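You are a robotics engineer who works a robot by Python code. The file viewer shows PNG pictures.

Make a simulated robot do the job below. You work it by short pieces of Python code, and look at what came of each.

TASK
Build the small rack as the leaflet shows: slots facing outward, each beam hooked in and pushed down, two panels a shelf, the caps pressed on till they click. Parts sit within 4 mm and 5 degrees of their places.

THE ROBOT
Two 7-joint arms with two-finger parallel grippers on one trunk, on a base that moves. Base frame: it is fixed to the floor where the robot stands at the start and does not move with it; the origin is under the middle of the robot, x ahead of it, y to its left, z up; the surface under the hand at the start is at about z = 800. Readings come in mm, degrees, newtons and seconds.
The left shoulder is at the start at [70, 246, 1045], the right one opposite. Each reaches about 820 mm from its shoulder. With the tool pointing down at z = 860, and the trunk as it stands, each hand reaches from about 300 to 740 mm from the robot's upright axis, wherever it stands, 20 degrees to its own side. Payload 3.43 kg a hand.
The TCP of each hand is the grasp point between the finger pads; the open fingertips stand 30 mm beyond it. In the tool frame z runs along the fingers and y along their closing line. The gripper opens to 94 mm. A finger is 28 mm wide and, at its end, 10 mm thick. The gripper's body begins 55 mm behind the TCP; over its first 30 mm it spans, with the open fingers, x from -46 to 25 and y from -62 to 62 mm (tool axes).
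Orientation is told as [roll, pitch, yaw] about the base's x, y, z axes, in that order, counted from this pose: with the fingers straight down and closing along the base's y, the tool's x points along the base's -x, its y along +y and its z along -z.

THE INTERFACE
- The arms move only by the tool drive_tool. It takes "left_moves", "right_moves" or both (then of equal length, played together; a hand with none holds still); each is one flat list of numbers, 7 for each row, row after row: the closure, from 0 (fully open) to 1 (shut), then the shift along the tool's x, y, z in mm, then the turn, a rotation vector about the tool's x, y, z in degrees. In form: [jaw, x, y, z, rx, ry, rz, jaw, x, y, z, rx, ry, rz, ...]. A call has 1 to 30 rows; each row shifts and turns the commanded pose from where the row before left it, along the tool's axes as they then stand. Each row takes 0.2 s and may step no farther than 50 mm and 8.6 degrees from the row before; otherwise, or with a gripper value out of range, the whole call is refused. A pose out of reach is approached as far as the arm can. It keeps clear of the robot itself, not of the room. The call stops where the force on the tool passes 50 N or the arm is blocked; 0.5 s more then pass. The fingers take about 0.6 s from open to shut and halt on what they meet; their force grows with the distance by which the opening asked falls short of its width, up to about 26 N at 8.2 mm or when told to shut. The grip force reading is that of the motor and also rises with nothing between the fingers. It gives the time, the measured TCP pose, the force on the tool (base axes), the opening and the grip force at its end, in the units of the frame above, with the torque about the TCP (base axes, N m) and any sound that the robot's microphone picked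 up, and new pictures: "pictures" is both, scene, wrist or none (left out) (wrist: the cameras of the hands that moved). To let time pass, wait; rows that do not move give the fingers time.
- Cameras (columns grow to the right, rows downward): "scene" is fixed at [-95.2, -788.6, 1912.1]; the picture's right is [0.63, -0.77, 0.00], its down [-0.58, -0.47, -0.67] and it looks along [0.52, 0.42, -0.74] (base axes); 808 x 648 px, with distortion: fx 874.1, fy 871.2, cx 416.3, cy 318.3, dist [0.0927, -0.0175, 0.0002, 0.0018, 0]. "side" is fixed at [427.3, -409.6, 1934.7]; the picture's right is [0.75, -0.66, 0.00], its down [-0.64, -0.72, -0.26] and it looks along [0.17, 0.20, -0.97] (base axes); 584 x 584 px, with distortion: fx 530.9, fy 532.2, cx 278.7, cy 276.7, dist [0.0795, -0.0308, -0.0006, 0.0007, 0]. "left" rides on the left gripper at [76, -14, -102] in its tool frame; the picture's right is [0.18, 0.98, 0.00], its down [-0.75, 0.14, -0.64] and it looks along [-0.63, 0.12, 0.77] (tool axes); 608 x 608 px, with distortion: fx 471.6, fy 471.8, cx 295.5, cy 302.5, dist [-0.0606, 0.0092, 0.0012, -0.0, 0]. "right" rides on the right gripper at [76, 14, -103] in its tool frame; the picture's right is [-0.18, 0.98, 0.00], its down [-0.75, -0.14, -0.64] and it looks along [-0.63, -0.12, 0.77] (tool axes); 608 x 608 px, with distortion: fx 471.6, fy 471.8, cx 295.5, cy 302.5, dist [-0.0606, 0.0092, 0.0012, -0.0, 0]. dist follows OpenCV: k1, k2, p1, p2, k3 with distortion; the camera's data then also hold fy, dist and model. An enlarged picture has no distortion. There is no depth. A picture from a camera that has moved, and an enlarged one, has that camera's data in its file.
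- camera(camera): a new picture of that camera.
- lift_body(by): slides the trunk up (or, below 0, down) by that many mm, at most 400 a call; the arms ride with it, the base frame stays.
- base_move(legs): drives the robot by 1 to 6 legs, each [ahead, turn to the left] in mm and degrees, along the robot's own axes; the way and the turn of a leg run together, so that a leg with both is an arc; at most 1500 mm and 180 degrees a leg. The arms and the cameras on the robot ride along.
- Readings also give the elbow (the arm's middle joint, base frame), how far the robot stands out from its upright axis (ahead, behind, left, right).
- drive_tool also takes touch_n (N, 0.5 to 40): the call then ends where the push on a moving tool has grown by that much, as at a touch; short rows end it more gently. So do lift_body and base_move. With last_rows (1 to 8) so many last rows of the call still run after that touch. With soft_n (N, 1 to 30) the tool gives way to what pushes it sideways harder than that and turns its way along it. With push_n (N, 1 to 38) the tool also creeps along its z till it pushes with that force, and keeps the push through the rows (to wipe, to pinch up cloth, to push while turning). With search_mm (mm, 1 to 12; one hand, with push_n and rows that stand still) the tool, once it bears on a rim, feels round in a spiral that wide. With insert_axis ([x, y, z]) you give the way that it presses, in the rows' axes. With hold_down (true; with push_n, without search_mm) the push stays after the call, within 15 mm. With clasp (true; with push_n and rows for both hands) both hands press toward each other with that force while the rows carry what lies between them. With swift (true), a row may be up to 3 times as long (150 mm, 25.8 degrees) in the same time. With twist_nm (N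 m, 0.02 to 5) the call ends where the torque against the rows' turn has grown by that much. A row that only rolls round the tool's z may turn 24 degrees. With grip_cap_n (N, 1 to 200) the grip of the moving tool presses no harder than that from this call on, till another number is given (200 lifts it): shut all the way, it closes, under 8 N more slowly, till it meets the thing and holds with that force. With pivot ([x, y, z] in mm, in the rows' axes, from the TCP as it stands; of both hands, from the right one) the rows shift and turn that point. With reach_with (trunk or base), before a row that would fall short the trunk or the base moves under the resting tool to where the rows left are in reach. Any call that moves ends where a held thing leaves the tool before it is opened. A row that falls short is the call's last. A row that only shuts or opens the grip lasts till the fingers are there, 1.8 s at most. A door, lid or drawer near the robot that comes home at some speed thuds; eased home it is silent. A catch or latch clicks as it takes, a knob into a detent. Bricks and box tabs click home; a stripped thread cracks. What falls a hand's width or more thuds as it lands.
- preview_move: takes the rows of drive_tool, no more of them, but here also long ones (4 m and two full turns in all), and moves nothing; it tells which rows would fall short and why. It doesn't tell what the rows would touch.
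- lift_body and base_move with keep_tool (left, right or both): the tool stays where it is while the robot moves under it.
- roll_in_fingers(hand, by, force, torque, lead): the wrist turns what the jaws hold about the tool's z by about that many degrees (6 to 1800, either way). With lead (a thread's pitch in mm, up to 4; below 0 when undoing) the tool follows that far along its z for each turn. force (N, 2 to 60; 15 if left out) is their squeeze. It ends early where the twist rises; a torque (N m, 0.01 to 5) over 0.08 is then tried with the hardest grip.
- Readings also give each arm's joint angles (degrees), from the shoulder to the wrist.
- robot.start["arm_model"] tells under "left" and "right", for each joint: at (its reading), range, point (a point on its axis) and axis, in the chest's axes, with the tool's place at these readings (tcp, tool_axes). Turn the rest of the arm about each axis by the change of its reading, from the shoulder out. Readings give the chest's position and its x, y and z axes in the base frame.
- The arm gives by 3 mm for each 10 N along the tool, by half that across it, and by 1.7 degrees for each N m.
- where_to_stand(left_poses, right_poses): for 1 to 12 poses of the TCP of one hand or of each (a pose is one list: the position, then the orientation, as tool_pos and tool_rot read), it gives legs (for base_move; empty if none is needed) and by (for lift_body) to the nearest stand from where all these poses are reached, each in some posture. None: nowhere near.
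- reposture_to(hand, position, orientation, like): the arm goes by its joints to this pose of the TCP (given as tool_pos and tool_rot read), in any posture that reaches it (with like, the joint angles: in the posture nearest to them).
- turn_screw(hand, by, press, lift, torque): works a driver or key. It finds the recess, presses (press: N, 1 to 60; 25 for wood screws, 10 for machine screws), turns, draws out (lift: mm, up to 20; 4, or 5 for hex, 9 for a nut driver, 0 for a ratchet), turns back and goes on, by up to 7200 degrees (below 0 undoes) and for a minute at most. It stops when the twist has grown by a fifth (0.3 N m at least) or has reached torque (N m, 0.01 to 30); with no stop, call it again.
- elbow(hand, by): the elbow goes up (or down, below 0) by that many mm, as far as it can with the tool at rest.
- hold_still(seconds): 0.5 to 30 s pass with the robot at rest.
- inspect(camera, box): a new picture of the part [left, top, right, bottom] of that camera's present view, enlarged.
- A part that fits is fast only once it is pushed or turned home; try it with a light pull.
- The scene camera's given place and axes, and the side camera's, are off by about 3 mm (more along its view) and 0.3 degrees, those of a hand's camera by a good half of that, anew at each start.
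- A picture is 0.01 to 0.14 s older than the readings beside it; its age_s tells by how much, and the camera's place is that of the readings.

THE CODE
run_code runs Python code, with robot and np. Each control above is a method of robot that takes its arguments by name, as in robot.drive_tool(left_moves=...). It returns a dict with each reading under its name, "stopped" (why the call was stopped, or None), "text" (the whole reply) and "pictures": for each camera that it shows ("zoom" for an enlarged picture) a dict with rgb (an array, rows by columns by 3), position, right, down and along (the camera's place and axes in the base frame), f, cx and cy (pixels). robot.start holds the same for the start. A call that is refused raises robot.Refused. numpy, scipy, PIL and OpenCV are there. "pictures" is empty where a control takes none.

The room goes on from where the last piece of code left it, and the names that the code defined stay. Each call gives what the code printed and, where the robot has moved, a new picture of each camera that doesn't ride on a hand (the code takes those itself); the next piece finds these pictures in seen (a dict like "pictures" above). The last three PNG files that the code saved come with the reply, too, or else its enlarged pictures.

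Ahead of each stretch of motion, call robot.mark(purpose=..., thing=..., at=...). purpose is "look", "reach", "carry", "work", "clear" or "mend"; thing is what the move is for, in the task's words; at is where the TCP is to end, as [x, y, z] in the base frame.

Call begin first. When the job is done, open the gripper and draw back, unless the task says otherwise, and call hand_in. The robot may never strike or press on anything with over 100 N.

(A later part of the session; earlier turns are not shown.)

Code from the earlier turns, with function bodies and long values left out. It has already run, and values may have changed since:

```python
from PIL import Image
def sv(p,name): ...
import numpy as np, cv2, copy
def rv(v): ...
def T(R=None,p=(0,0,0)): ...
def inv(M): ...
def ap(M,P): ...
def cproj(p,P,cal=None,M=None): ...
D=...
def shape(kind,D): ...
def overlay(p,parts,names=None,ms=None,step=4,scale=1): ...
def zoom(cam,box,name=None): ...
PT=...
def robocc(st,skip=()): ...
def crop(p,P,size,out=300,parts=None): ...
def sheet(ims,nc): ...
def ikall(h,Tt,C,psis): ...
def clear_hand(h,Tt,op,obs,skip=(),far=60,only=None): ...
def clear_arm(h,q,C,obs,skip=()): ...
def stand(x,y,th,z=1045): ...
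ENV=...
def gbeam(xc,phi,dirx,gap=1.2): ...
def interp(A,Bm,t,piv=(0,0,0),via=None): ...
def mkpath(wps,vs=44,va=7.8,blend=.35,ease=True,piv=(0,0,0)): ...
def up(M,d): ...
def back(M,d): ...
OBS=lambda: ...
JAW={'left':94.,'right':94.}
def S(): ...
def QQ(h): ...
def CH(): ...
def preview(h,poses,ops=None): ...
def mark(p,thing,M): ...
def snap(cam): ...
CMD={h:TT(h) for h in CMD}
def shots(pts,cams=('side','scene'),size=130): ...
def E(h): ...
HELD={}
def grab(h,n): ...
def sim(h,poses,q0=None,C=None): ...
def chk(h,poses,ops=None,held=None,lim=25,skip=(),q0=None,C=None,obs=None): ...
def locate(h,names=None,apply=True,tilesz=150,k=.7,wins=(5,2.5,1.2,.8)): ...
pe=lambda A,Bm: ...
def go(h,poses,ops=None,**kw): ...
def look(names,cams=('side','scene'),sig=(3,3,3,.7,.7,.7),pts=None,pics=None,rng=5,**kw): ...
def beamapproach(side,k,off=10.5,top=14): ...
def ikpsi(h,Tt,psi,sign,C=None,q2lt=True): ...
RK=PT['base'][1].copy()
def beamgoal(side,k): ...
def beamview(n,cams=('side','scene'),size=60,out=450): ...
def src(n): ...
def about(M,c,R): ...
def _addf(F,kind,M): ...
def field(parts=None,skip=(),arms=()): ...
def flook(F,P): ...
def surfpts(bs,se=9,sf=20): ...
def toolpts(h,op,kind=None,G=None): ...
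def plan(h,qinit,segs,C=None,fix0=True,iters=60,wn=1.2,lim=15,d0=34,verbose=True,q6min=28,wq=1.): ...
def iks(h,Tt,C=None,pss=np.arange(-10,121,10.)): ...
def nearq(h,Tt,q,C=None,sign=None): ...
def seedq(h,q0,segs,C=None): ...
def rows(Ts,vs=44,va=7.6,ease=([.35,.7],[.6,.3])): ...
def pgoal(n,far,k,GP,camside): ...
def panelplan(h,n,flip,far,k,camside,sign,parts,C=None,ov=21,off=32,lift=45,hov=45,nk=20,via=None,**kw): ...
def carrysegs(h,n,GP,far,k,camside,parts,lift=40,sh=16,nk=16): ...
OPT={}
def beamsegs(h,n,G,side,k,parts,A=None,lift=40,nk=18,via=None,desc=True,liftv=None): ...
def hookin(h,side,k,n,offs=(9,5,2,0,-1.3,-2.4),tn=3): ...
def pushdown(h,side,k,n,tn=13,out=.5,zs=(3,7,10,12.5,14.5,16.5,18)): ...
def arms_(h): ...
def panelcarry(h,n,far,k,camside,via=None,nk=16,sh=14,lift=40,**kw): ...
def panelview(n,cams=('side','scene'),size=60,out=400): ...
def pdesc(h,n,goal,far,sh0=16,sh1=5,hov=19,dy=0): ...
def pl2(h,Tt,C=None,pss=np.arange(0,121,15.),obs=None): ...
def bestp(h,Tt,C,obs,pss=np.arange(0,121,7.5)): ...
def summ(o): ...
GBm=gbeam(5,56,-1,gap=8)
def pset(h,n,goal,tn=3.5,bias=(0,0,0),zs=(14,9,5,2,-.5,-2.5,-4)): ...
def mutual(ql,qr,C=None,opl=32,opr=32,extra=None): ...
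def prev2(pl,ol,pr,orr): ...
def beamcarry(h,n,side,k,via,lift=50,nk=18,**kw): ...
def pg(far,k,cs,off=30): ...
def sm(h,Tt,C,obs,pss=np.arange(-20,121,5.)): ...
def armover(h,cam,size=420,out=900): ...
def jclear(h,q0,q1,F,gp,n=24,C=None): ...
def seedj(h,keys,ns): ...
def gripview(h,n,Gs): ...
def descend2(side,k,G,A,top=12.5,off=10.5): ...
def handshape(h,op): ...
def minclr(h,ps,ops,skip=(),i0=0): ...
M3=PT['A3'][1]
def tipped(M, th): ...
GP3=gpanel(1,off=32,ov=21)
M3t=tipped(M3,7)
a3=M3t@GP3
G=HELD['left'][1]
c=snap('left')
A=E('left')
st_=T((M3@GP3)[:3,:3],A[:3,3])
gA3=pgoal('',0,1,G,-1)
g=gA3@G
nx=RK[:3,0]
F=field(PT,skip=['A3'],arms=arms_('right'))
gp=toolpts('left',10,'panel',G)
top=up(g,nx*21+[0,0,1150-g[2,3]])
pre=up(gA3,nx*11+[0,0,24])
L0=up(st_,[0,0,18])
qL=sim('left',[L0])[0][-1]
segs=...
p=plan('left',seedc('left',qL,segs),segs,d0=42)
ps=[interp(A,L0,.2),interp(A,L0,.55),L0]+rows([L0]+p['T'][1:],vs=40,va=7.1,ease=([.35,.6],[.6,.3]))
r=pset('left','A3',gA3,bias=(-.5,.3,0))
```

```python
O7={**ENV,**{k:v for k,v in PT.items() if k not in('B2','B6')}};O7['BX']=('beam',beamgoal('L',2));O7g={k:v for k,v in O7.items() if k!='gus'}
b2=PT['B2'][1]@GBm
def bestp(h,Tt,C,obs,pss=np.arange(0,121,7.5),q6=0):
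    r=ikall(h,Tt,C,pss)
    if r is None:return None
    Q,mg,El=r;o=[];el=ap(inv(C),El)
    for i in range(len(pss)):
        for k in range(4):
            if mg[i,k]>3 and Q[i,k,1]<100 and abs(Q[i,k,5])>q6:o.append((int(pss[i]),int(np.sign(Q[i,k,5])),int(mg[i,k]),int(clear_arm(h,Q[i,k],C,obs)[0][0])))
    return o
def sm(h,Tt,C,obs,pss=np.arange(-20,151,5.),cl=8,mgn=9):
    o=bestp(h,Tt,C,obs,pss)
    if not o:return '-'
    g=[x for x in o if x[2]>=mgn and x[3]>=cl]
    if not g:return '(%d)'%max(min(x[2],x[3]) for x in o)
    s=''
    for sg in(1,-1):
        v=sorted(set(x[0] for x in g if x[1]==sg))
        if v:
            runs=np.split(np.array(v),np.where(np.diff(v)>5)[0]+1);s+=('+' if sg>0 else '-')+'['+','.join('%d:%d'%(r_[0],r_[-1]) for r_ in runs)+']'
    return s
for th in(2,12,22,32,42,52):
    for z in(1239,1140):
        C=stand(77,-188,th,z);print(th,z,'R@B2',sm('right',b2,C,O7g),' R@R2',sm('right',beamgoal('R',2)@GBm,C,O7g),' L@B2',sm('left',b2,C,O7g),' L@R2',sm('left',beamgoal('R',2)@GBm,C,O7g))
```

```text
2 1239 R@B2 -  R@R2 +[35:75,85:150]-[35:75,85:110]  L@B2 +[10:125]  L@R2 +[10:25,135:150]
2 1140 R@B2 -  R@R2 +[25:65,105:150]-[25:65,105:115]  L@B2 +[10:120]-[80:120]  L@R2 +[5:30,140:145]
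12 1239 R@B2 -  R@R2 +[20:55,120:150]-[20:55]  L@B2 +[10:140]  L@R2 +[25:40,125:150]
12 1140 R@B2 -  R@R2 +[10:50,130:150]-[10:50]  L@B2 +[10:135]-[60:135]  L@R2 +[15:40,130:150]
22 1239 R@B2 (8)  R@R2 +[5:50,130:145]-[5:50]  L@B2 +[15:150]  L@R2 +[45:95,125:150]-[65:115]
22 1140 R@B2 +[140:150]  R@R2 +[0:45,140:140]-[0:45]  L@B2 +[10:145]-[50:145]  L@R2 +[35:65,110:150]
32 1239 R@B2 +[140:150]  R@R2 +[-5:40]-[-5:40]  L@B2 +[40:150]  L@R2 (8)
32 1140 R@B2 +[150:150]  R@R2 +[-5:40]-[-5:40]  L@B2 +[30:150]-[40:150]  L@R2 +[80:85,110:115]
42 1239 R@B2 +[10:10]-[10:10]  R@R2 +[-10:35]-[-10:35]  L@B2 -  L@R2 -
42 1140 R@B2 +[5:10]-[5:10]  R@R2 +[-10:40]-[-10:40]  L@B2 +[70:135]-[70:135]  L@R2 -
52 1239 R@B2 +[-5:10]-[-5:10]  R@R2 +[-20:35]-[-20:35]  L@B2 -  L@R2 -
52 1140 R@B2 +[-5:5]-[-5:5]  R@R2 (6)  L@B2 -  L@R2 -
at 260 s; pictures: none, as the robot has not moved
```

```python
k_,M_=ENV['gus'];print(np.round(M_,2));print([(lo.round().tolist(),hi.round().tolist()) for lo,hi,k in shape(k_,D)])
print(np.round(PT['B6'][1],2))
for xc,phi in((-5,56),(0,56),(5,56),(10,56),(5,54)):
    Gx=gbeam(xc,phi,1,gap=8);b=PT['B6'][1]@Gx;g=beamgoal('L',2)@Gx
    print(xc,phi,'pick',clear_hand('left',b,30,O7)[:3],[ (psi,clear_arm('left',q,CH(),O7)[:2]) for psi in(40,60) for q in[ikpsi('left',b,psi,1)] if q is not None])
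    print('     place',clear_hand('left',up(g,RK[:3,1]*12+[0,0,30]),4,{k:v for k,v in O7.items() if k!='BX'})[:1],[(psi,clear_arm('left',q,CH(),O7)[:1]) for psi in(30,50,70,100) for q in[ikpsi('left',g,psi,1)] if q is not None])
import glob
print(len(glob.glob('pics/*')),sorted(glob.glob('pics/*left*'))[:60])
```

```text
[[  1.    0.    0.  520.5]
 [ -0.    1.   -0.  110. ]
 [ -0.    0.    1.  812.3]
 [  0.    0.    0.    1. ]]
[([80.0, 0.0, 0.0], [84.0, 176.0, 30.0]), ([80.0, 16.0, 30.0], [84.0, 172.0, 60.0]), ([80.0, 32.0, 60.0], [84.0, 168.0, 90.0]), ([80.0, 49.0, 90.0], [84.0, 164.0, 120.0]), ([80.0, 65.0, 120.0], [84.0, 160.0, 150.0]), ([80.0, 81.0, 150.0], [84.0, 156.0, 180.0]), ([80.0, 97.0, 180.0], [84.0, 153.0, 210.0]), ([80.0, 113.0, 210.0], [84.0, 149.0, 240.0]), ([80.0, 130.0, 240.0], [84.0, 145.0, 270.0]), ([331.0, 0.0, 0.0], [335.0, 176.0, 30.0]), ([331.0, 16.0, 30.0], [335.0, 172.0, 60.0]), ([331.0, 32.0, 60.0], [335.0, 168.0, 90.0]), ([331.0, 49.0, 90.0], [335.0, 164.0, 120.0]), ([331.0, 65.0, 120.0], [335.0, 160.0, 150.0]), ([331.0, 81.0, 150.0], [335.0, 156.0, 180.0]), ([331.0, 97.0, 180.0], [335.0, 153.0, 210.0]), ([331.0, 113.0, 210.0], [335.0, 149.0, 240.0]), ([331.0, 130.0, 240.0], [335.0, 145.0, 270.0])]
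[[  1.    0.    0.  782.5]
 [ -0.    0.    1.  318.4]
 [  0.   -1.    0.  814.4]
 [  0.    0.    0.    1. ]]
-5 56 pick [(8.2, 'foot'), (10.1, 'table'), (14.2, 'gus')] [(40, [(7.2, 'gus'), (12.5, 'leaf')]), (60, [(7.2, 'gus'), (28.2, 'leaf')])]
     place [(13.6, 'P4')] [(30, [(14.4, 'P1')]), (50, [(14.4, 'P1')]), (70, [(10.0, 'P4')]), (100, [(14.4, 'P1')])]
0 56 pick [(8.2, 'foot'), (10.1, 'table'), (16.5, 'gus')] [(40, [(7.0, 'gus'), (9.4, 'leaf')]), (60, [(7.0, 'gus'), (24.1, 'leaf')])]
     place [(16.4, 'P4')] [(30, [(12.4, 'P1')]), (50, [(12.4, 'P1')]), (70, [(7.0, 'P4')]), (100, [(11.2, 'P4')])]
5 56 pick [(8.2, 'foot'), (10.1, 'table'), (19.8, 'gus')] [(40, [(6.3, 'leaf'), (7.1, 'gus')]), (60, [(7.1, 'gus'), (19.9, 'leaf')])]
     place [(19.2, 'P4')] [(30, [(10.8, 'P1')]), (50, [(10.8, 'P1')]), (70, [(4.2, 'P4')]), (100, [(8.0, 'P4')])]
10 56 pick [(8.2, 'foot'), (10.1, 'table'), (23.7, 'gus')] [(40, [(3.3, 'leaf'), (7.4, 'gus')])]
     place [(22.0, 'P4')] [(30, [(9.5, 'P1')]), (50, [(9.5, 'P1')]), (70, [(1.4, 'P4')]), (100, [(4.8, 'P4')])]
5 54 pick [(8.2, 'foot'), (10.1, 'table'), (23.4, 'gus')] [(40, [(2.2, 'leaf'), (7.4, 'gus')])]
     place [(23.5, 'P4')] [(30, [(3.7, 'P1')]), (50, [(3.7, 'P1')]), (70, [(3.7, 'P1')]), (100, [(3.7, 'P1')])]
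3054 ['pics/000_left.json', 'pics/000_left.png', 'pics/008_left.json', 'pics/008_left.png', 'pics/1001_left.json', 'pics/1001_left.png', 'pics/1206_left.json', 'pics/1206_left.png', 'pics/1219_left.json', 'pics/1219_left.png', 'pics/124_left.json', 'pics/124_left.png', 'pics/1295_left.json', 'pics/1295_left.png', 'pics/1308_left.json', 'pics/1308_left.png', 'pics/1325_left.json', 'pics/1325_left.png', 'pics/1326_left.json', 'pics/1326_left.png', 'pics/140_left.json', 'pics/140_left.png', 'pics/1418_left.json', 'pics/1418_left.png', 'pics/1431_left.json', 'pics/1431_left.png', 'pics/1434_left.json', 'pics/1434_left.png', 'pics/1447_left.json', 'pics/1447_left.png', 'pics/1511_left.json', 'pics/1511_left.png', 'pics/1524_left.json', 'pics/1524_left.png', 'pics/1527_left.json', 'pics/1527_left.png', 'pics/1540_left.json', 'pics/1540_left.png', 'pics/1543_left.json', 'pics/1543_left.png', 'pics/181_left.json', 'pics/181_left.png', 'pics/212_left.json', 'pics/212_left.png', 'pics/243_left.json', 'pics/243_left.png', 'pics/247_left.json', 'pics/247_left.png', 'pics/267_left.json', 'pics/267_left.png', 'pics/277_left.json', 'pics/277_left.png', 'pics/289_left.json', 'pics/289_left.png', 'pics/339_left.json', 'pics/339_left.png', 'pics/341_left.json', 'pics/341_left.png', 'pics/358_left.json', 'pics/358_left.png']
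at 260 s; pictures: none, as the robot has not moved
```

```python
def leanb(M,th):
    c=ap(M,[0,D['bt'],np.sign(th)*np.sign(M[1,2])*D['bh']/2]);ax=M[:3,0]*np.sign(M[0,0]);return about(M,c,rv(-ax*th))
GB6=gbeam(-5,56,1,gap=8.3);M6t=leanb(PT['B6'][1],4);b6=M6t@GB6;print(np.round(b6,2),clear_hand('left',b6,32,OBS())[:4])
pl2('left',b6,obs=O7,pss=np.arange(30,121,15.))
A=E('left');F=field(PT,arms=arms_('right'));gh=toolpts('left',34);w1=back(A,40)
P8=dict(PT);P8['B6']=('beam',M6t)
segs=[dict(n=1,goal=w1,F=F,g=gh,free=False),dict(n=20,goal=up(b6,[0,12,60]),F=F,g=gh,via=[up(back(A,90),[0,20,20]),T(interp(A,b6,.5)[:3,:3],[500,120,1060]),T(interp(A,b6,.9)[:3,:3],[520,360,1020]),up(b6,[-60,50,120])]),dict(n=2,goal=b6,F=F,g=gh,free=False,stop=True)]
cs=beamsegs('left','B6',GB6,'L',2,P8,liftv=[0,10,50],via=[up(M6t,[0,50,200]),up(M6t,[-20,20,360]),up(beamapproach('L',2)[0],[0,60,50])])
p=plan('left',seedc('left',QQ('left'),segs+cs),segs+cs,iters=100);pshow(p,2);pB6=p
```

```text
[[  0.6  -0.    0.8 760.6]
 [  0.   -1.   -0.1 322.8]
 [  0.8   0.1  -0.6 851.8]
 [  0.    0.    0.    1. ]] [(9.4, 'B6'), (9.5, 'table'), (10.9, 'foot'), (21.2, 'gus')]
   30 [[79, 38, 34, 40, -114, 23, -124], [79, 38, 34, 40, 78, -23, 67]] [ 360.  236. 1167.] (9.2, 'leaf')
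   45 [[74, 42, 51, 40, -134, 18, -115], [74, 42, 51, 40, 55, -18, 74]] [ 347.  247. 1157.] (17.3, 'gus')
   60 [[68, 45, 69, 40, -163, 15, -99], [68, 45, 69, 40, 25, -15, 88]] [ 335.  254. 1142.] (17.3, 'gus')
   75 [[60, 46, 89, 40, 162, 15, -78], [60, 46, 89, 40, -10, -15, 110]] [ 324.  256. 1126.] (17.3, 'gus')
   90 [[52, 45, 108, 40, 131, 17, -61], [52, 45, 108, 40, -41, -17, 128]] [ 314.  254. 1108.] (17.4, 'gus')
   105 [[46, 43, 127, 40, 107, 22, -53], [46, 43, 127, 40, -62, -22, 138]] [ 308.  247. 1090.] (17.4, 'gus')
   120 [[41, 39, 144, 40, 88, 27, -51], [41, 39, 144, 40, -78, -27, 142]] [ 304.  236. 1074.] (17.4, 'gus')
plan cost 1232 it 42 clr 13 arm -2 marg (-38.0, 'q3@45') null 162 len 61.9 q [ 102.    4.   34.  116. -129. -131.  -76.] [   6.  -46. -185.   94. -129.   43.  -33.]
[ 532. -104.  999.] [1. 0. 0.] [ 0. -1.  0.] [  99.    5.   36.  122. -122. -145.  -68.] [99. 50.]
[475.  72. 898.] [ 1.  -0.  -0.1] [-0.  -1.  -0.3] [  93.    6.    1.  123. -128. -149.  -52.] [36. 50.]
[524. 335. 872.] [ 1.   0.  -0.2] [-0.1 -0.8 -0.6] [  76.    1.  -45.   95. -140. -120.  -43.] [18. 50.]
[594. 499. 902.] [ 1.   0.1 -0.2] [-0.1 -0.7 -0.7] [  59.   19.  -68.   54. -143.  -92.  -41.] [44. 50.]
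[631. 559. 950.] [ 1.   0.1 -0.3] [-0.1 -0.8 -0.5] [  57.   34.  -83.   29. -144.  -73.  -25.] [82. 50.]
[655. 572. 974.] [ 0.9  0.1 -0.4] [ 0.1 -1.  -0.2] [  60.   39.  -98.   19. -147.  -62.    5.] [82. 50.]
[675. 559. 970.] [ 0.9  0.1 -0.5] [ 0.3 -0.9  0.2] [  60.   38. -111.   19. -149.  -57.   42.] [82. 50.]
[698. 527. 952.] [ 0.8  0.1 -0.6] [ 0.5 -0.7  0.5] [  58.   32. -121.   24. -150.  -56.   78.] [82. 50.]
[725. 478. 933.] [ 0.8  0.1 -0.6] [ 0.6 -0.4  0.7] [  54.   26. -128.   30. -149.  -57.  108.] [82. 50.]
[745. 413. 919.] [ 0.8  0.  -0.6] [ 0.6 -0.1  0.8] [  49.   18. -132.   40. -142.  -60.  128.] [82. 25.]
[761. 335. 912.] [ 0.8 -0.1 -0.6] [0.6 0.  0.8] [  42.   10. -140.   52. -136.  -63.  142.] [54. -2.]
[761. 323. 852.] [ 0.8 -0.1 -0.6] [0.6 0.  0.8] [  42.   12. -140.   40. -133.  -52.  131.] [99.  7.]
[761. 333. 902.] [ 0.8 -0.1 -0.6] [0.6 0.  0.8] [  41.   11. -141.   50. -135.  -61.  141.] [99.  1.]
[738. 369. 954.] [ 0.9 -0.1 -0.4] [ 0.4 -0.1  0.9] [  40.   11. -134.   59. -125.  -70.  131.] [60. 28.]
[ 728.  395. 1017.] [ 1.  -0.1 -0.3] [ 0.3 -0.3  0.9] [  41.   12. -131.   65. -119.  -72.  119.] [82. 50.]
[ 723.  412. 1082.] [ 1.  -0.  -0.1] [ 0.1 -0.5  0.9] [  42.   12. -130.   70. -115.  -71.  104.] [82. 50.]
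[ 721.  422. 1144.] [1. 0. 0.] [ 0.  -0.7  0.7] [  45.   12. -130.   73. -112.  -67.   87.] [82. 50.]
[ 723.  425. 1203.] [1.  0.1 0.2] [-0.  -0.9  0.5] [  48.   10. -130.   75. -110.  -61.   68.] [82. 28.]
[ 736.  416. 1251.] [0.9 0.2 0.3] [ 0.1 -1.   0.3] [  52.    7. -131.   75. -110.  -52.   48.] [82. 19.]
[ 767.  375. 1258.] [0.9 0.3 0.4] [ 0.2 -1.   0.1] [  54.   -0. -133.   74. -111.  -38.   24.] [79. 16.]
[ 791.  267. 1196.] [0.9 0.4 0.4] [ 0.4 -0.9  0. ] [  46.  -16. -139.   79. -103.  -17.  -11.] [24. 14.]
[ 683.  -44. 1173.] [ 0.8  0.6 -0. ] [ 0.6 -0.8  0. ] [  11.  -56. -183.   99. -127.   38.  -44.] [21. 50.]
[ 684.  -47. 1096.] [0.8 0.6 0. ] [ 0.6 -0.8  0. ] [   6.  -46. -185.   94. -129.   43.  -33.] [99. 24.]
at 260 s; pictures: none, as the robot has not moved
```

```python
def keyq(h,Ms,psis,signs,C=None):
    o=[]
    for M,psi,s in zip(Ms,psis,signs):
        q=None
        for dp_ in(0,10,-10,20,-20,30,-30,45):
            q=ikpsi(h,M,psi+dp_,s,C)
            if q is not None:break
        o.append(q)
    return o
hi,md,pre=beamapproach('L',2)
RES={}
for name,sg,psi in(('neg75',-1,75),('neg50',-1,45),('pos45',1,45),('pos100',1,100)):
  for se in(-1,1):
    cs=beamsegs('left','B6',GB6,'L',2,P8,liftv=[0,10,50],nk=18)
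    ks=keyq('left',[b6,up(b6,[0,10,50]),up(b6,[-30,30,330]),up(hi,[0,40,60])@GB6,up(hi,12)@GB6,hi@GB6,pre@GB6],[psi,psi,60,45,45,45,45],[sg,sg,se,se,se,se,se])
    if any(k is None for k in ks):print(name,se,[k is None for k in ks]);continue
    print(name,se,end=' ');RES[name,se]=plan('left',seedj('left',ks,[2,7,9,2,1,cs[-1]['n']]),cs,fix0=False,iters=60,q6min=0)
```

```text
neg75 -1 plan cost 150 it 42 clr 11 arm 15 marg (20.5, 'q2@22') null 10 len 53.2 q [ 78.  39.  36.  40.  74. -22.  68.] [ 115.   -3.   37.   94.  -95. -120.  -89.]
neg75 1 plan cost 25 it 30 clr 22 arm 22 marg (12.9, 'q2@22') null 6 len 16.4 q [ 75.  42.  48.  40.  59. -19.  72.] [120. -10.  30.  94.  16. 111.  19.]
neg50 -1 plan cost 148 it 59 clr 14 arm 14 marg (22.9, 'q2@22') null 8 len 53.3 q [ 78.  39.  35.  40.  75. -22.  68.] [ 113.   -0.   40.   94.  -97. -123.  -90.]
neg50 1 plan cost 25 it 26 clr 22 arm 22 marg (12.9, 'q2@22') null 6 len 16.4 q [ 75.  42.  48.  40.  59. -19.  72.] [120. -10.  30.  94.  16. 111.  19.]
pos45 -1 plan cost 24 it 43 clr 20 arm 16 marg (14.5, 'q2@22') null 1 len 16.3 q [  78.   40.   39.   40. -119.   21. -122.] [ 119.   -8.   32.   94.  -92. -113.  -89.]
pos45 1 plan cost 72 it 36 clr 18 arm 15 marg (23.8, 'q6@20') null 3 len 36.5 q [  75.   42.   48.   40. -131.   19. -117.] [ 68.  21.  92.  94. -71. 137. -47.]
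pos100 -1 plan cost 158 it 59 clr 16 arm 24 marg (22.3, 'q2@22') null 14 len 56.0 q [ 48.  44. 119.  40. 116.  20. -55.] [ 114.   -1.   39.   94.  -97. -122.  -89.]
pos100 1 plan cost 27 it 23 clr 23 arm 18 marg (14.7, 'q3@0') null 5 len 16.4 q [ 44.  42. 132.  40. 100.  23. -52.] [102.  10.  53.  94. -27. 135. -14.]
at 260 s; pictures: none, as the robot has not moved
```

```python
pc=RES['pos45',-1];qg=pc['Q'][0];pg_=up(b6,[0,12,60]);qpg=sim('left',[up(b6,[0,6,30]),pg_],qg)[0][-1];print(np.round(qpg))
q1=sim('left',[w1])[0][-1]
segs=[dict(n=1,goal=w1,F=F,g=gh,free=False),dict(n=20,goal=pg_,F=F,g=gh),dict(n=2,goal=b6,F=F,g=gh,free=False,stop=True)]
for name,Ms in(('over',[T(interp(A,b6,.15)[:3,:3],[520,-90,1120]),T(interp(A,b6,.5)[:3,:3],[620,150,1230]),up(b6,[-50,40,300])]),('round',[T(interp(A,b6,.15)[:3,:3],[490,-60,1000]),T(interp(A,b6,.4)[:3,:3],[470,200,960]),T(interp(A,b6,.8)[:3,:3],[520,380,960])])):
    ks=keyq('left',Ms,[45,45,45],[-1,-1,-1]);print(name,[None if k is None else np.round(k) for k in ks])
    ks=[k for k in ks if k is not None and k[4]<0];ns=[20//(len(ks)+1)]*len(ks);ns.append(20-sum(ns))
    cs=beamsegs('left','B6',GB6,'L',2,P8,liftv=[0,10,50],nk=18)
    Q0=np.vstack([seedj('left',[QQ('left'),q1]+ks+[qpg,qg],[1]+ns+[2]),pc['Q'][1:]])
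    OPT[name]=plan('left',Q0,segs+cs,iters=100,q6min=0)
best_=min(('over','round'),key=lambda k:OPT[k]['c']);print(best_);pshow(OPT[best_],2)
```

```text
[  91.   46.   33.   52. -123.   18. -118.]
over [array([ 126.,   12.,   45.,  140., -111., -130.,  -67.]), array([ 166.,   73.,   19.,  131., -131.,  -58., -125.]), array([148.,  53.,   3.,  79.,   1., -20., 137.])]
plan cost 59 it 12 clr 16 arm 16 marg (14.5, 'q4@4') null 9 len 37.0 q [ 102.    4.   34.  116. -129. -131.  -76.] [ 119.   -8.   32.   94.  -92. -113.  -89.]
round [array([ 106.,    3.,   30.,  133., -105., -153.,  -37.]), array([147.,  74., -28., 135., 154., -81., -71.]), array([  8., 108., 124., 106., 109., -25., -14.])]
plan cost 3240 it 82 clr -0 arm -36 marg (13.7, 'q2@11') null 55 len 46.2 q [ 102.    4.   34.  116. -129. -131.  -76.] [ 120.   -9.   32.   94.  -92. -113.  -89.]
over
[ 532. -104.  999.] [1. 0. 0.] [ 0. -1.  0.] [  97.    8.   37.  122. -125. -145.  -71.] [99. 50.]
[ 533. -106. 1045.] [ 1.   0.1 -0.1] [ 0.1 -1.   0.1] [ 105.   12.   43.  129. -123. -138.  -74.] [23. 50.]
[ 573.  -99. 1108.] [ 1.   0.1 -0.1] [ 0.1 -0.9  0.3] [ 116.   19.   50.  129. -122. -121.  -81.] [28. 50.]
[ 618.  -69. 1167.] [ 1.   0.2 -0.2] [ 0.2 -0.9  0.5] [ 123.   28.   54.  126. -122. -104.  -90.] [19. 50.]
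[ 668.   -5. 1192.] [ 0.9  0.2 -0.3] [ 0.3 -0.7  0.6] [ 125.   39.   54.  120. -126.  -87.  -97.] [24. 50.]
[ 712.   81. 1190.] [ 0.9  0.2 -0.3] [ 0.4 -0.6  0.7] [ 125.   49.   52.  112. -131.  -70. -103.] [65. 50.]
[ 746.  175. 1173.] [ 0.9  0.2 -0.4] [ 0.4 -0.4  0.8] [ 123.   57.   50.  102. -134.  -52. -110.] [82. 50.]
[ 764.  265. 1143.] [ 0.9  0.2 -0.4] [ 0.4 -0.3  0.9] [ 120.   62.   48.   89. -134.  -34. -116.] [27. 50.]
[ 769.  329. 1085.] [ 0.9  0.1 -0.4] [ 0.5 -0.1  0.9] [ 113.   61.   45.   76. -131.  -14. -120.] [16. 50.]
[766. 342. 996.] [ 0.9  0.  -0.5] [ 0.5 -0.   0.9] [ 102.   55.   40.   65. -128.    3. -120.] [32. 50.]
[761. 335. 912.] [ 0.8 -0.1 -0.6] [0.6 0.  0.8] [  90.   47.   36.   52. -128.   17. -115.] [47. 25.]
[761. 323. 852.] [ 0.8 -0.1 -0.6] [0.6 0.  0.8] [  76.   41.   43.   40. -124.   20. -120.] [99. 16.]
[761. 333. 902.] [ 0.8 -0.1 -0.6] [0.6 0.  0.8] [  88.   46.   38.   50. -127.   17. -117.] [99. 23.]
[771. 344. 965.] [ 0.8  0.  -0.5] [ 0.5 -0.   0.8] [  99.   50.   37.   59. -127.    5. -117.] [46. 31.]
[ 782.  349. 1037.] [ 0.8  0.2 -0.5] [ 0.5 -0.2  0.8] [ 110.   51.   34.   65. -127.   -9. -118.] [28. 36.]
[ 790.  331. 1101.] [ 0.8  0.3 -0.5] [ 0.6 -0.3  0.8] [ 120.   49.   32.   72. -126.  -24. -118.] [23. 50.]
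[ 792.  278. 1140.] [ 0.8  0.4 -0.4] [ 0.6 -0.4  0.7] [ 125.   43.   32.   79. -123.  -42. -115.] [30. 50.]
[ 784.  208. 1161.] [ 0.8  0.5 -0.4] [ 0.6 -0.6  0.5] [ 128.   34.   32.   86. -119.  -59. -111.] [37. 50.]
[ 765.  133. 1173.] [ 0.8  0.5 -0.3] [ 0.6 -0.7  0.4] [ 129.   25.   33.   92. -114.  -75. -107.] [67. 50.]
[ 739.   61. 1181.] [ 0.8  0.6 -0.2] [ 0.6 -0.8  0.2] [ 130.   15.   34.   96. -106.  -89. -104.] [50. 50.]
[ 708.   -3. 1183.] [ 0.8  0.6 -0.1] [ 0.6 -0.8  0.1] [ 130.    5.   36.   98.  -98. -102. -100.] [28. 50.]
[ 683.  -44. 1173.] [ 0.8  0.6 -0. ] [ 0.6 -0.8  0. ] [ 130.   -3.   36.   99.  -92. -111.  -97.] [27. 50.]
[ 684.  -47. 1096.] [0.8 0.6 0. ] [ 0.6 -0.8  0. ] [ 119.   -8.   32.   94.  -92. -113.  -89.] [99. 24.]
at 260 s; pictures: none, as the robot has not moved
```

```python
k_,Ml=ENV['leaf'];ims=[]
for P in ap(Ml,[[0,0,306],[421,0,306],[0,0,0]]):
    for p_ in shots([P],('side','scene'),80):ims.append(crop(p_,P,80,400,{'leaf':ENV['leaf']}))
sv(sheet(ims,3),'a.png')
p=plan('left',OPT['over']['Q'],segs+cs,iters=60,q6min=0,d0=48);pB6=p
pl=[A,A]+rows([A]+p['T'][1:20],vs=44,va=7.4);qs=chk('left',pl,34,held=False,lim=36);preview('left',pl,34);print(np.round(pl[-1][:3,3]),np.round(qs[:,4:]).T)
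```

```text
plan cost 62 it 4 clr 26 arm 16 marg (14.2, 'q4@4') null 9 len 38.3 q [ 102.    4.   34.  116. -129. -131.  -76.] [ 119.   -8.   32.   94.  -92. -113.  -89.]
rows 24 margin (14.2, 'q4@5') maxstep 10 min|q6| 1
  hand-A3 9.1@0; hand-leaf 25.6@19; hand-P4 26.5@8
  q first [ 102.     4.4   34.1  116.4 -129.3 -131.3  -75.5] last [ 101.7   55.8   40.9   64.1 -129.     3.  -119.7] psi [46, 57, 56, 59, 66, 71, 70, 58]
preview: every row is in reach
[764. 349. 995.] [[-129. -129. -128. -124. -121. -121. -121. -121. -121. -123. -125. -127.
  -130. -132. -133. -134. -135. -135. -134. -133. -132. -130. -129. -129.]
 [-131. -131. -136. -145. -141. -131. -122. -113. -105.  -97.  -90.  -82.
   -75.  -68.  -61.  -54.  -46.  -38.  -29.  -20.  -11.   -4.    1.    3.]
 [ -76.  -76.  -74.  -71.  -73.  -77.  -81.  -86.  -90.  -94.  -97. -100.
  -103. -105. -108. -110. -113. -115. -118. -120. -121. -121. -120. -120.]]
at 260 s; pictures: scene, side, a.png
```

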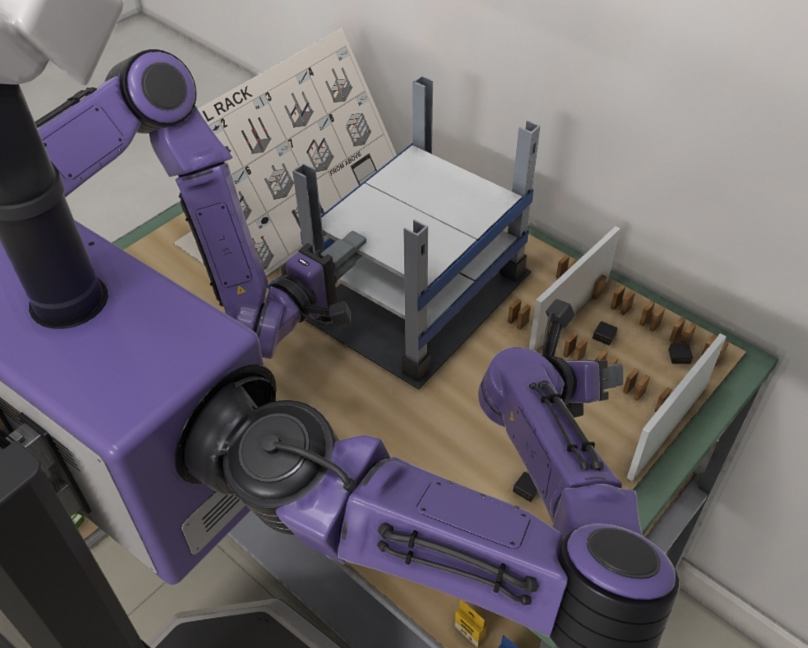

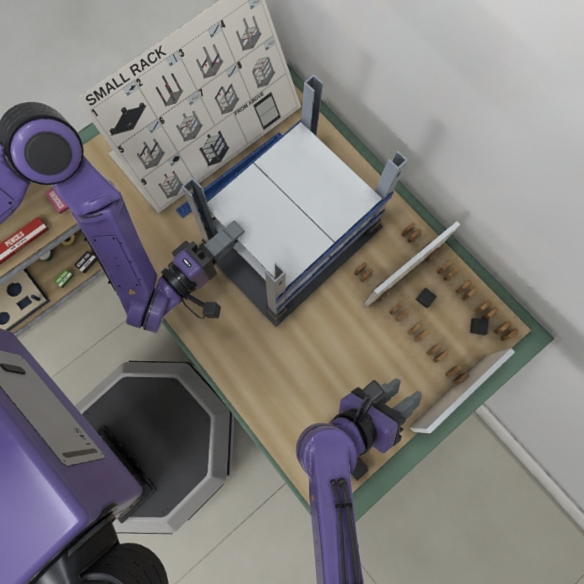

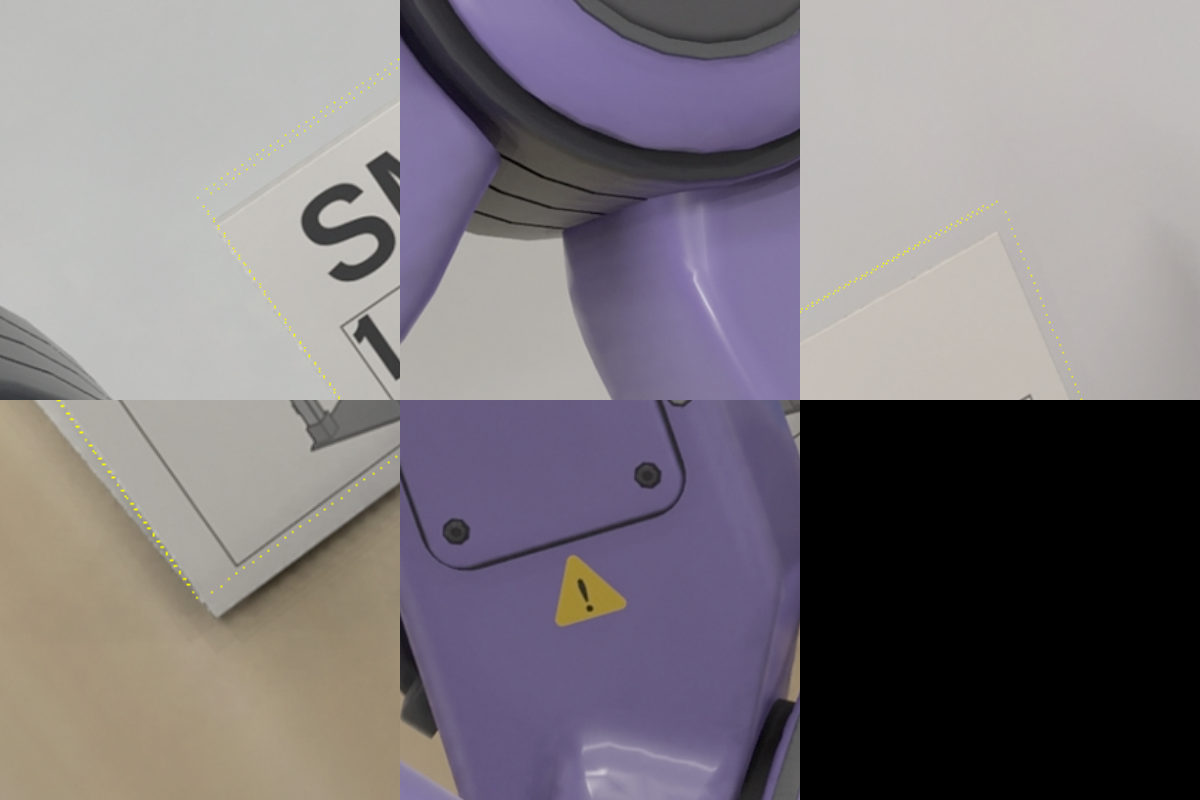

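```python
HELD.pop('left',None)
mark('reach','fifth beam, behind the leaflet',b6)
r=go('left',pl,34)
look('A3',sig=(2,2,1,.5,.5,1),rng=3);print(np.round(ap(inv(RK),PT['A3'][1][:3,3]),2))
c=snap('left');c['occ']=robocc(S());Image.fromarray(overlay(c,{'B6':PT['B6'],'gus':ENV['gus'],'leaf':ENV['leaf'],'foot':ENV['foot']},step=5,scale=1.6)).save('a.png')
```

```text
t 265.8 left stop: None pos [764.7 347.9 992.4] F [ 0.   0.9 -0.1] M [ 0.04 -0.02  0.  ] op 34.1 grip 0.0 q [ 100.   56.   43.   63. -135.    3. -115.] psi 54
   err [ 0.2 -0.7 -2.9] [-0.19  0.08 -0.12]
A3 moved [-0.34  0.04 -0.12] [-0.    0.22 -0.02] sd  [0.21 0.17 0.32 0.15 0.17 0.13]  scene:303/0.09 side:293/0.12 alts [(36.9, 0.0), (36.8, 0.1), (36.7, 0.1), (36.6, 0.2), (35.7, 0.5), (31.8, 3.1)]
[-63.3   0.8 190.1]
at 266 s; pictures: scene, side, z.png, a.png
```

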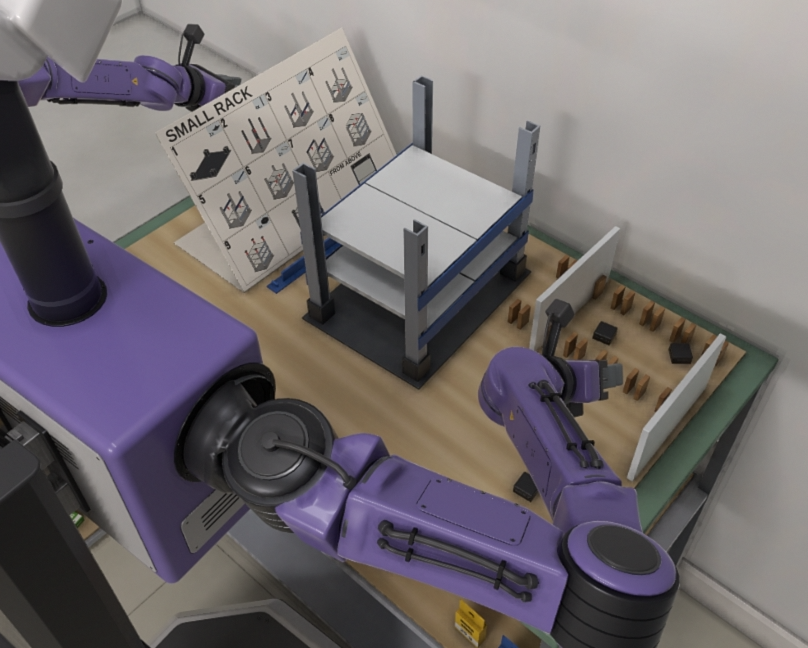

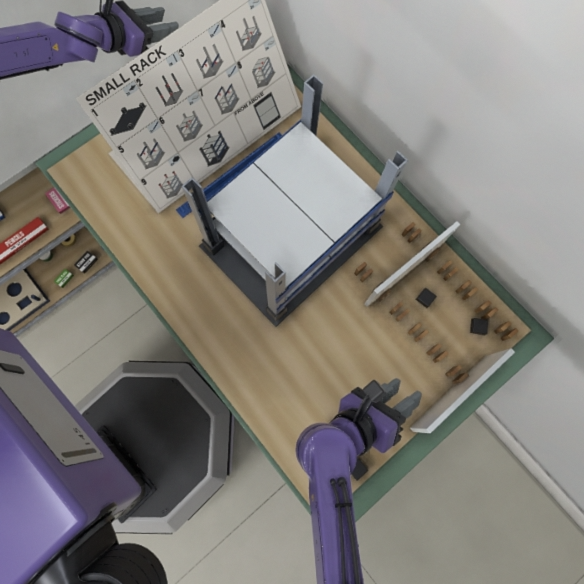

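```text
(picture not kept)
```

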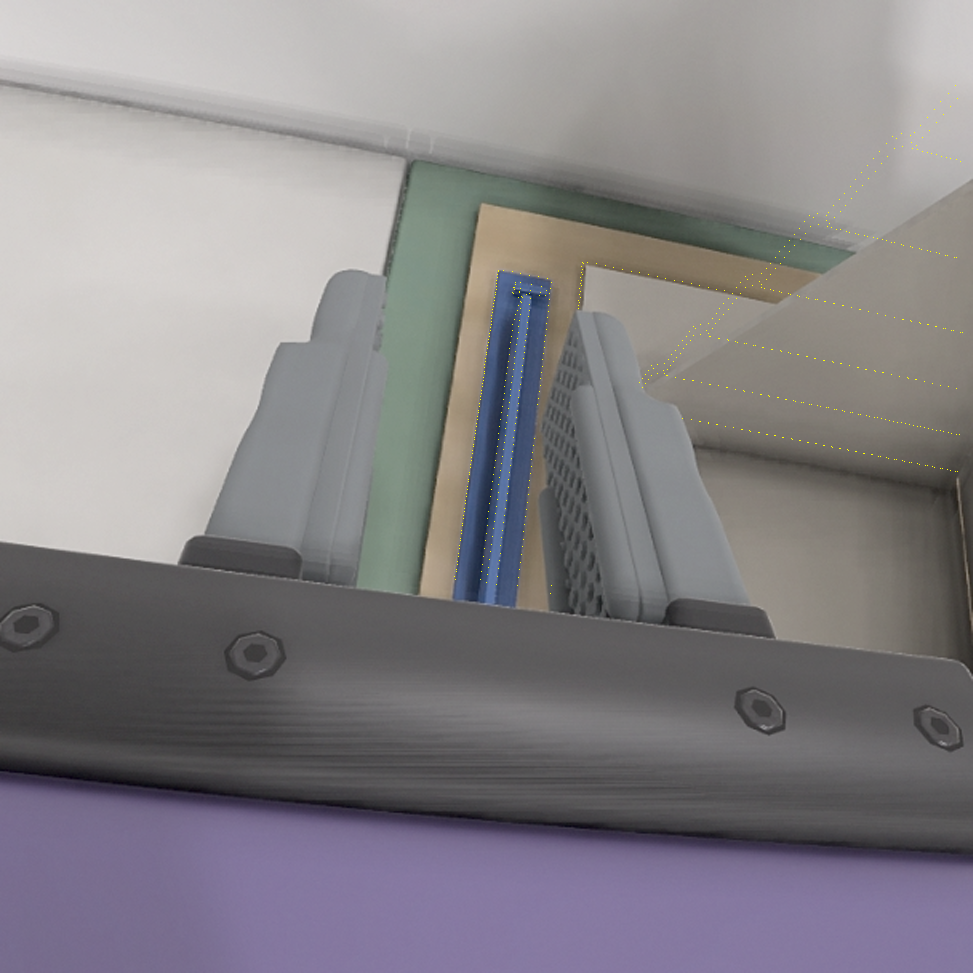

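```python
P=ap(PT['B6'][1],[140,-3,0]);u=cproj(c,P)[0];z=zoom('left',[u[0]-35,u[1]-35,u[0]+35,u[1]+35]);z['occ']={}
sv(sheet([(255*(z['rgb']/255.)**.6).astype(np.uint8),overlay(z,{'B6':PT['B6']},step=6)],2),'a.png')
Tm=locate('left',names=['B6'],apply=True,k=.8)
```

```text
B6:643/0.10
seen-tracked [ 1.89 -0.44 -2.37] [ 0.01  0.06 -0.11] seen-read [ 1.8  -0.17 -1.2 ] [ 0.12  0.01 -0.04]
at 266 s; pictures: a.png, z.png
```

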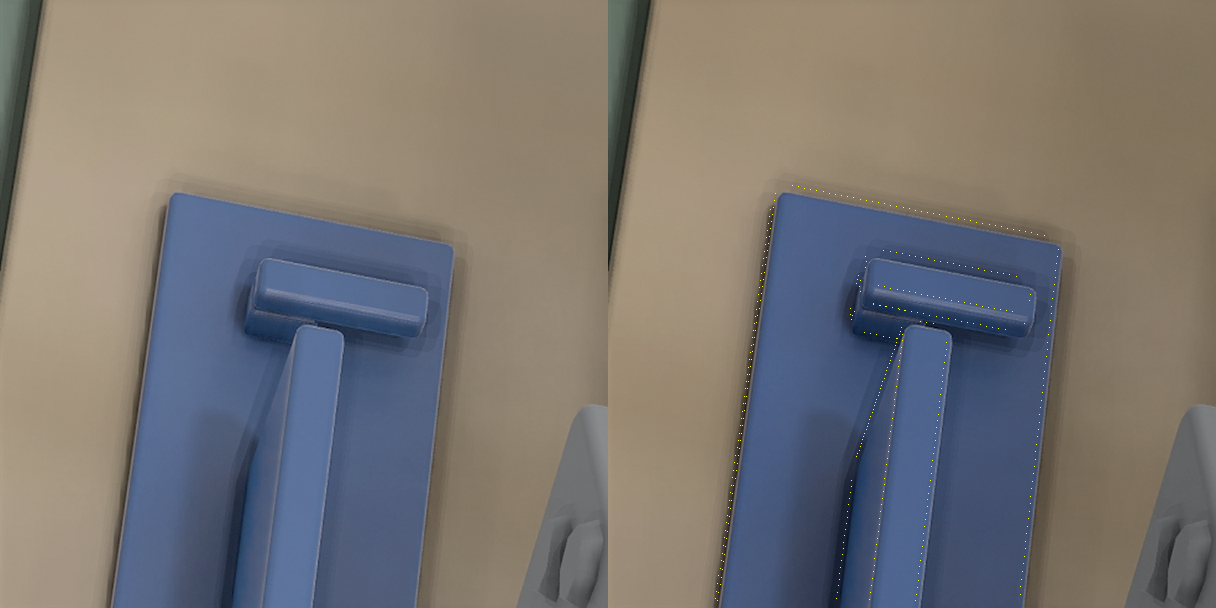

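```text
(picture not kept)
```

```python
M6t=leanb(PT['B6'][1],1.5);b6=M6t@GB6
ps=mkpath([E('left'),up(b6,[0,5,45]),up(b6,2)],vs=36,ease=([.35,.7],[.6,.3,.12]));qs=chk('left',ps,34,held=False);print(np.round(qs[:,4:]).T)
if preview('left',ps,34):
    r=go('left',ps,34)
    Tm=locate('left',names=['B6'],apply=True,k=.8);print(pe(Tm,b6))
    c=snap('left');Image.fromarray(c['rgb']).save('a.png')
```

```text
rows 7 margin (29.0, 'q5@0') maxstep 6 min|q6| 4
  arm-gus 11.0@6; hand-foot 11.0@6; hand-B6 11.4@6; hand-table 12.2@6; hand-gus 17.4@6; arm-leaf 20.1@3
  q first [  97.4   55.2   44.3   62.  -135.     3.9 -115. ] last [  73.5   43.6   54.3   41.6 -132.8   14.4 -120. ] psi [53, 53, 51, 50, 49, 49, 49]
[[-135. -135. -134. -134. -133. -133. -133.]
 [   4.    5.    8.   11.   13.   14.   14.]
 [-115. -116. -117. -118. -119. -120. -120.]]
preview: every row is in reach
t 267.6 left stop: None pos [759.6 319.9 854.6] F [-1.3 -0.3 -0.4] M [0.   0.01 0.  ] op 34.1 grip 0.0 q [  73.   45.   56.   44. -131.   13. -123.] psi 50
   err [-0.9 -1.2  1.2] [-0.06 -0.23  0.3 ]
B6:1199/0.05
seen-tracked [ 1.05 -1.67  1.38] [ 0.   -0.16  0.12] seen-read [ 1.78 -0.71  0.4 ] [ 0.04 -0.   -0.09]
[ 0.88 -1.89  3.6 ] [-0.02 -0.23  0.21]
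at 268 s; pictures: scene, side, z.png, a.png
```

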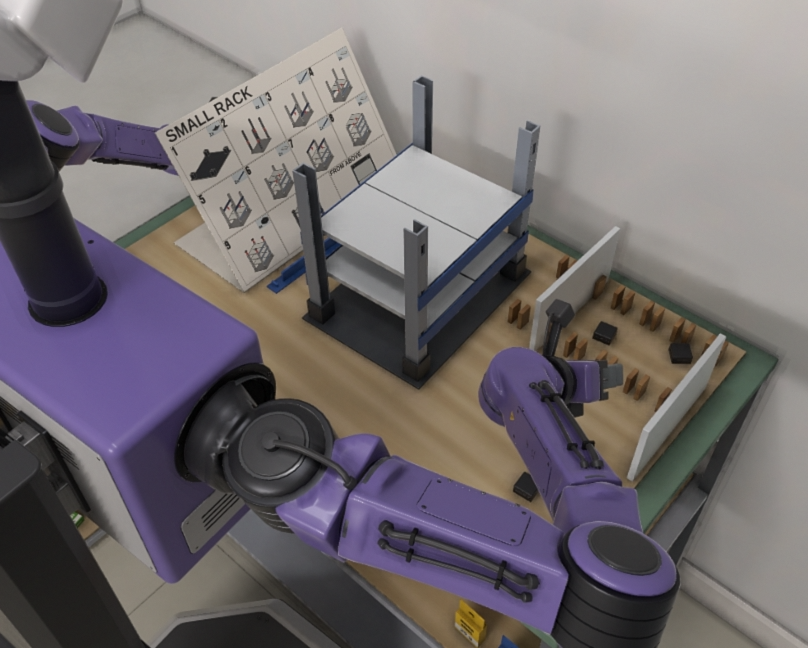

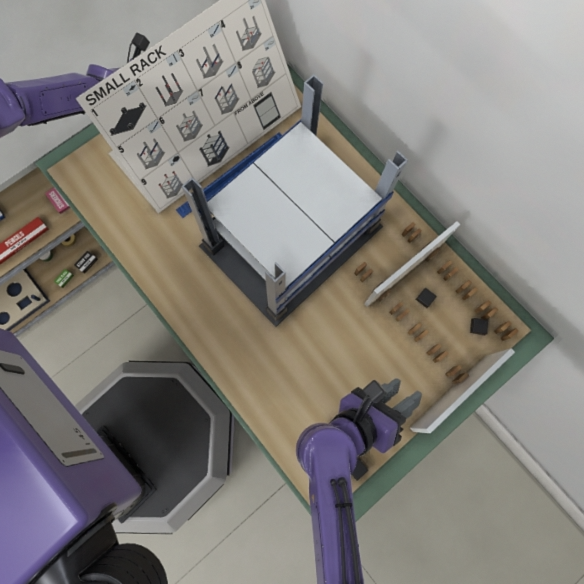

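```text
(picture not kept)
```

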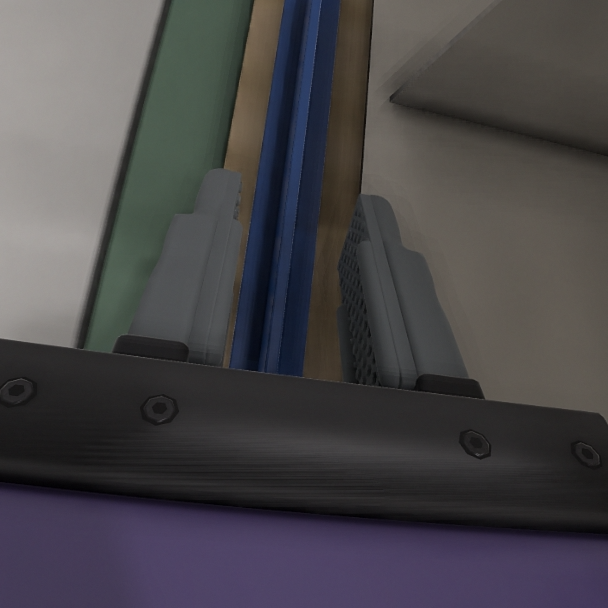

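```python
import inspect as _i
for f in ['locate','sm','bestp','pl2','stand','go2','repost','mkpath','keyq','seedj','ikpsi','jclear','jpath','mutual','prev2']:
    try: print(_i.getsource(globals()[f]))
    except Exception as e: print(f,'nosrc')
print(pe(E('left'),b6), JAW)
r=robot.camera(camera='left'); from PIL import Image
Image.fromarray(r['pictures']['left']['rgb']).save('a.png')
```

```text
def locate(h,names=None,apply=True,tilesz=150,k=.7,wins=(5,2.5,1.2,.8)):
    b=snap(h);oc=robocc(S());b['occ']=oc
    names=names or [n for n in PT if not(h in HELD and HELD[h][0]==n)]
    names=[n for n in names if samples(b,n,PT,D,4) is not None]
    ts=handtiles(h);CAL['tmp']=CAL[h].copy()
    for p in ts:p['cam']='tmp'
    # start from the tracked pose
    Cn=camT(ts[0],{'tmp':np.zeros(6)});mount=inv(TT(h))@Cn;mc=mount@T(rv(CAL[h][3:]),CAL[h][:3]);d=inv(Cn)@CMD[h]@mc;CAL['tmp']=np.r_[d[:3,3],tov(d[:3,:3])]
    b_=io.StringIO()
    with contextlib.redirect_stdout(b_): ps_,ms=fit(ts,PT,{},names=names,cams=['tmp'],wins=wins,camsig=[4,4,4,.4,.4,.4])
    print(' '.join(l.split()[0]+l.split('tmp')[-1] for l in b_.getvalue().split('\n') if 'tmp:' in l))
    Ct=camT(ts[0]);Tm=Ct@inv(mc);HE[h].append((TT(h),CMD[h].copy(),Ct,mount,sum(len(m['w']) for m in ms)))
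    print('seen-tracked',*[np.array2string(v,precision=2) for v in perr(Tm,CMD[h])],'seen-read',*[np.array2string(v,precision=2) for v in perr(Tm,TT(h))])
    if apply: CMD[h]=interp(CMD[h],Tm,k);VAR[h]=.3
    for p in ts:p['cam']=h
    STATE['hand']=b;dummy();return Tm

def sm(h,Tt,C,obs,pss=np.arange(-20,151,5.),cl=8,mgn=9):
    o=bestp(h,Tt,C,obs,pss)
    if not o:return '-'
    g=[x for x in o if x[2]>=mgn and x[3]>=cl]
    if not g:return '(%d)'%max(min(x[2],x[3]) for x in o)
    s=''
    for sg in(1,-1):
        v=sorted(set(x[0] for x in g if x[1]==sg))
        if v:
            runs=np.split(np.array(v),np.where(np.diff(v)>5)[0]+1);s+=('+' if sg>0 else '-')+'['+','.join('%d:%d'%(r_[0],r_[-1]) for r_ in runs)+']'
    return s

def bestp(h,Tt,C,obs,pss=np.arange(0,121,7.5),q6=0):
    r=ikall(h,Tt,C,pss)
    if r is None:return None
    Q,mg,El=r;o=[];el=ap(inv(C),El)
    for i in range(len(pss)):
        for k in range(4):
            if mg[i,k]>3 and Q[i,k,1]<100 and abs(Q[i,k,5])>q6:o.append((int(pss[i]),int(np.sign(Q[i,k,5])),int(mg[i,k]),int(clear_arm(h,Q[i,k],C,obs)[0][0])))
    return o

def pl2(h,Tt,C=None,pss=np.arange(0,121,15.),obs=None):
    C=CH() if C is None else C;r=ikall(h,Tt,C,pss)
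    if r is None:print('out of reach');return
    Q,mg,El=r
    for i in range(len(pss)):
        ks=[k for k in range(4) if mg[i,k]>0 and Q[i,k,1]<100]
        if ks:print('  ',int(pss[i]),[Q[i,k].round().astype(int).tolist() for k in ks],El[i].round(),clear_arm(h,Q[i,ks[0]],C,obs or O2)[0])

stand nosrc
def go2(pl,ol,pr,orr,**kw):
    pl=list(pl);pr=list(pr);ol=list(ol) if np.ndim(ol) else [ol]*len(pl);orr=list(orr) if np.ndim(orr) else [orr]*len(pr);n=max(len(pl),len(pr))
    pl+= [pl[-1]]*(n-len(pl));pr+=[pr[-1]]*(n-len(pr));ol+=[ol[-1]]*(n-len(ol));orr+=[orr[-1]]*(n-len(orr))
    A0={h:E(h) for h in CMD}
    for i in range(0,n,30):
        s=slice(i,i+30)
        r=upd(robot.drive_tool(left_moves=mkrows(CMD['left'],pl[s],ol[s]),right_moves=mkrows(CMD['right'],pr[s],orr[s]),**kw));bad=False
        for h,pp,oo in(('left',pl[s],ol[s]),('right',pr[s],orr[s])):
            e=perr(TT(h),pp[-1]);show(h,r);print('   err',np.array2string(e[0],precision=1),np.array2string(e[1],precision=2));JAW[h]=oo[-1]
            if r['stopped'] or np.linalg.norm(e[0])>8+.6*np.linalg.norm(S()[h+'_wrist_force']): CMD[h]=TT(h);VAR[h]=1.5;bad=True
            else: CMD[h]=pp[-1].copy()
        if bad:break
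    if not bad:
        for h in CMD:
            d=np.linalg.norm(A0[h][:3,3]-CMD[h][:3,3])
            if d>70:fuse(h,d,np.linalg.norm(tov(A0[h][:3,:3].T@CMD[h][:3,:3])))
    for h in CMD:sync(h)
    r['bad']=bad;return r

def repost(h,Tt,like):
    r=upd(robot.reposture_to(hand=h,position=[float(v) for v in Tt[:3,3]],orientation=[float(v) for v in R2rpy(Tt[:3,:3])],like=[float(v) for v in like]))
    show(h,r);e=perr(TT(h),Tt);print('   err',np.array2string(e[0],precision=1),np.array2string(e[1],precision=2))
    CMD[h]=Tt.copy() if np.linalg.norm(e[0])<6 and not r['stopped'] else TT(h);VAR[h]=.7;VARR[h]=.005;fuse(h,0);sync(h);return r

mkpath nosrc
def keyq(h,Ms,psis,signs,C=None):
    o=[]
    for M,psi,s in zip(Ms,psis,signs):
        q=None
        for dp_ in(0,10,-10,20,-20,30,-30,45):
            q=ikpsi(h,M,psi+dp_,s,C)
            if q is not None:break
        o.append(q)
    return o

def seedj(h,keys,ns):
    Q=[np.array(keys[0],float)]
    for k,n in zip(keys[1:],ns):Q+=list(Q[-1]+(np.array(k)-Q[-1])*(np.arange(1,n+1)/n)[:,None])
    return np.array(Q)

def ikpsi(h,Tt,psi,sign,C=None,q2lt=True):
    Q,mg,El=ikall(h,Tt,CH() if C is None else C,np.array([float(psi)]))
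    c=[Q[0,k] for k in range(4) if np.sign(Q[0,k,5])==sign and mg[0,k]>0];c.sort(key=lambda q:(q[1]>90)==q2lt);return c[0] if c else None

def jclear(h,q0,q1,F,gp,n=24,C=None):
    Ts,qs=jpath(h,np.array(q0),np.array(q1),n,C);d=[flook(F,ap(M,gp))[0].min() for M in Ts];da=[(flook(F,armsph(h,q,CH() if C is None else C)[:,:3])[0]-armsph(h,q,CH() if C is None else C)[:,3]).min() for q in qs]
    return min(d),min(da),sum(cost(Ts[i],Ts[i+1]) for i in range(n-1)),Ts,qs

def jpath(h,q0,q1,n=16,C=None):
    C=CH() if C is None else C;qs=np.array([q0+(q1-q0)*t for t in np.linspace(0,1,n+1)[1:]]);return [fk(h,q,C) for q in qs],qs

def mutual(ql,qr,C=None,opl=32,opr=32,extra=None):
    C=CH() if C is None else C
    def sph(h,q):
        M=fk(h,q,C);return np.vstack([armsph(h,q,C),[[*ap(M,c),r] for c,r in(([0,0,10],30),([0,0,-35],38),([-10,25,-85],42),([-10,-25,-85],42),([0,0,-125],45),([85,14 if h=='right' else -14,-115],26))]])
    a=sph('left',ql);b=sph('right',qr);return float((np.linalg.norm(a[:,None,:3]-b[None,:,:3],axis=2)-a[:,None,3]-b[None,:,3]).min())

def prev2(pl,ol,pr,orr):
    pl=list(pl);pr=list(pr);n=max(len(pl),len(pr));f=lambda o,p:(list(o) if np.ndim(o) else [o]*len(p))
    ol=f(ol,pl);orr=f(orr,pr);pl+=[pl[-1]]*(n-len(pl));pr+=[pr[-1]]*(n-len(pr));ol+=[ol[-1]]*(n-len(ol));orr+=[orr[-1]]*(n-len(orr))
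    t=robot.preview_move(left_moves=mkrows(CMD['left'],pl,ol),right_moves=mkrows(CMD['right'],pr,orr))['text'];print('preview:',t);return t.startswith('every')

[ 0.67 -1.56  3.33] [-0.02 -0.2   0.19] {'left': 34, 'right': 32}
at 268 s; pictures: a.png
```

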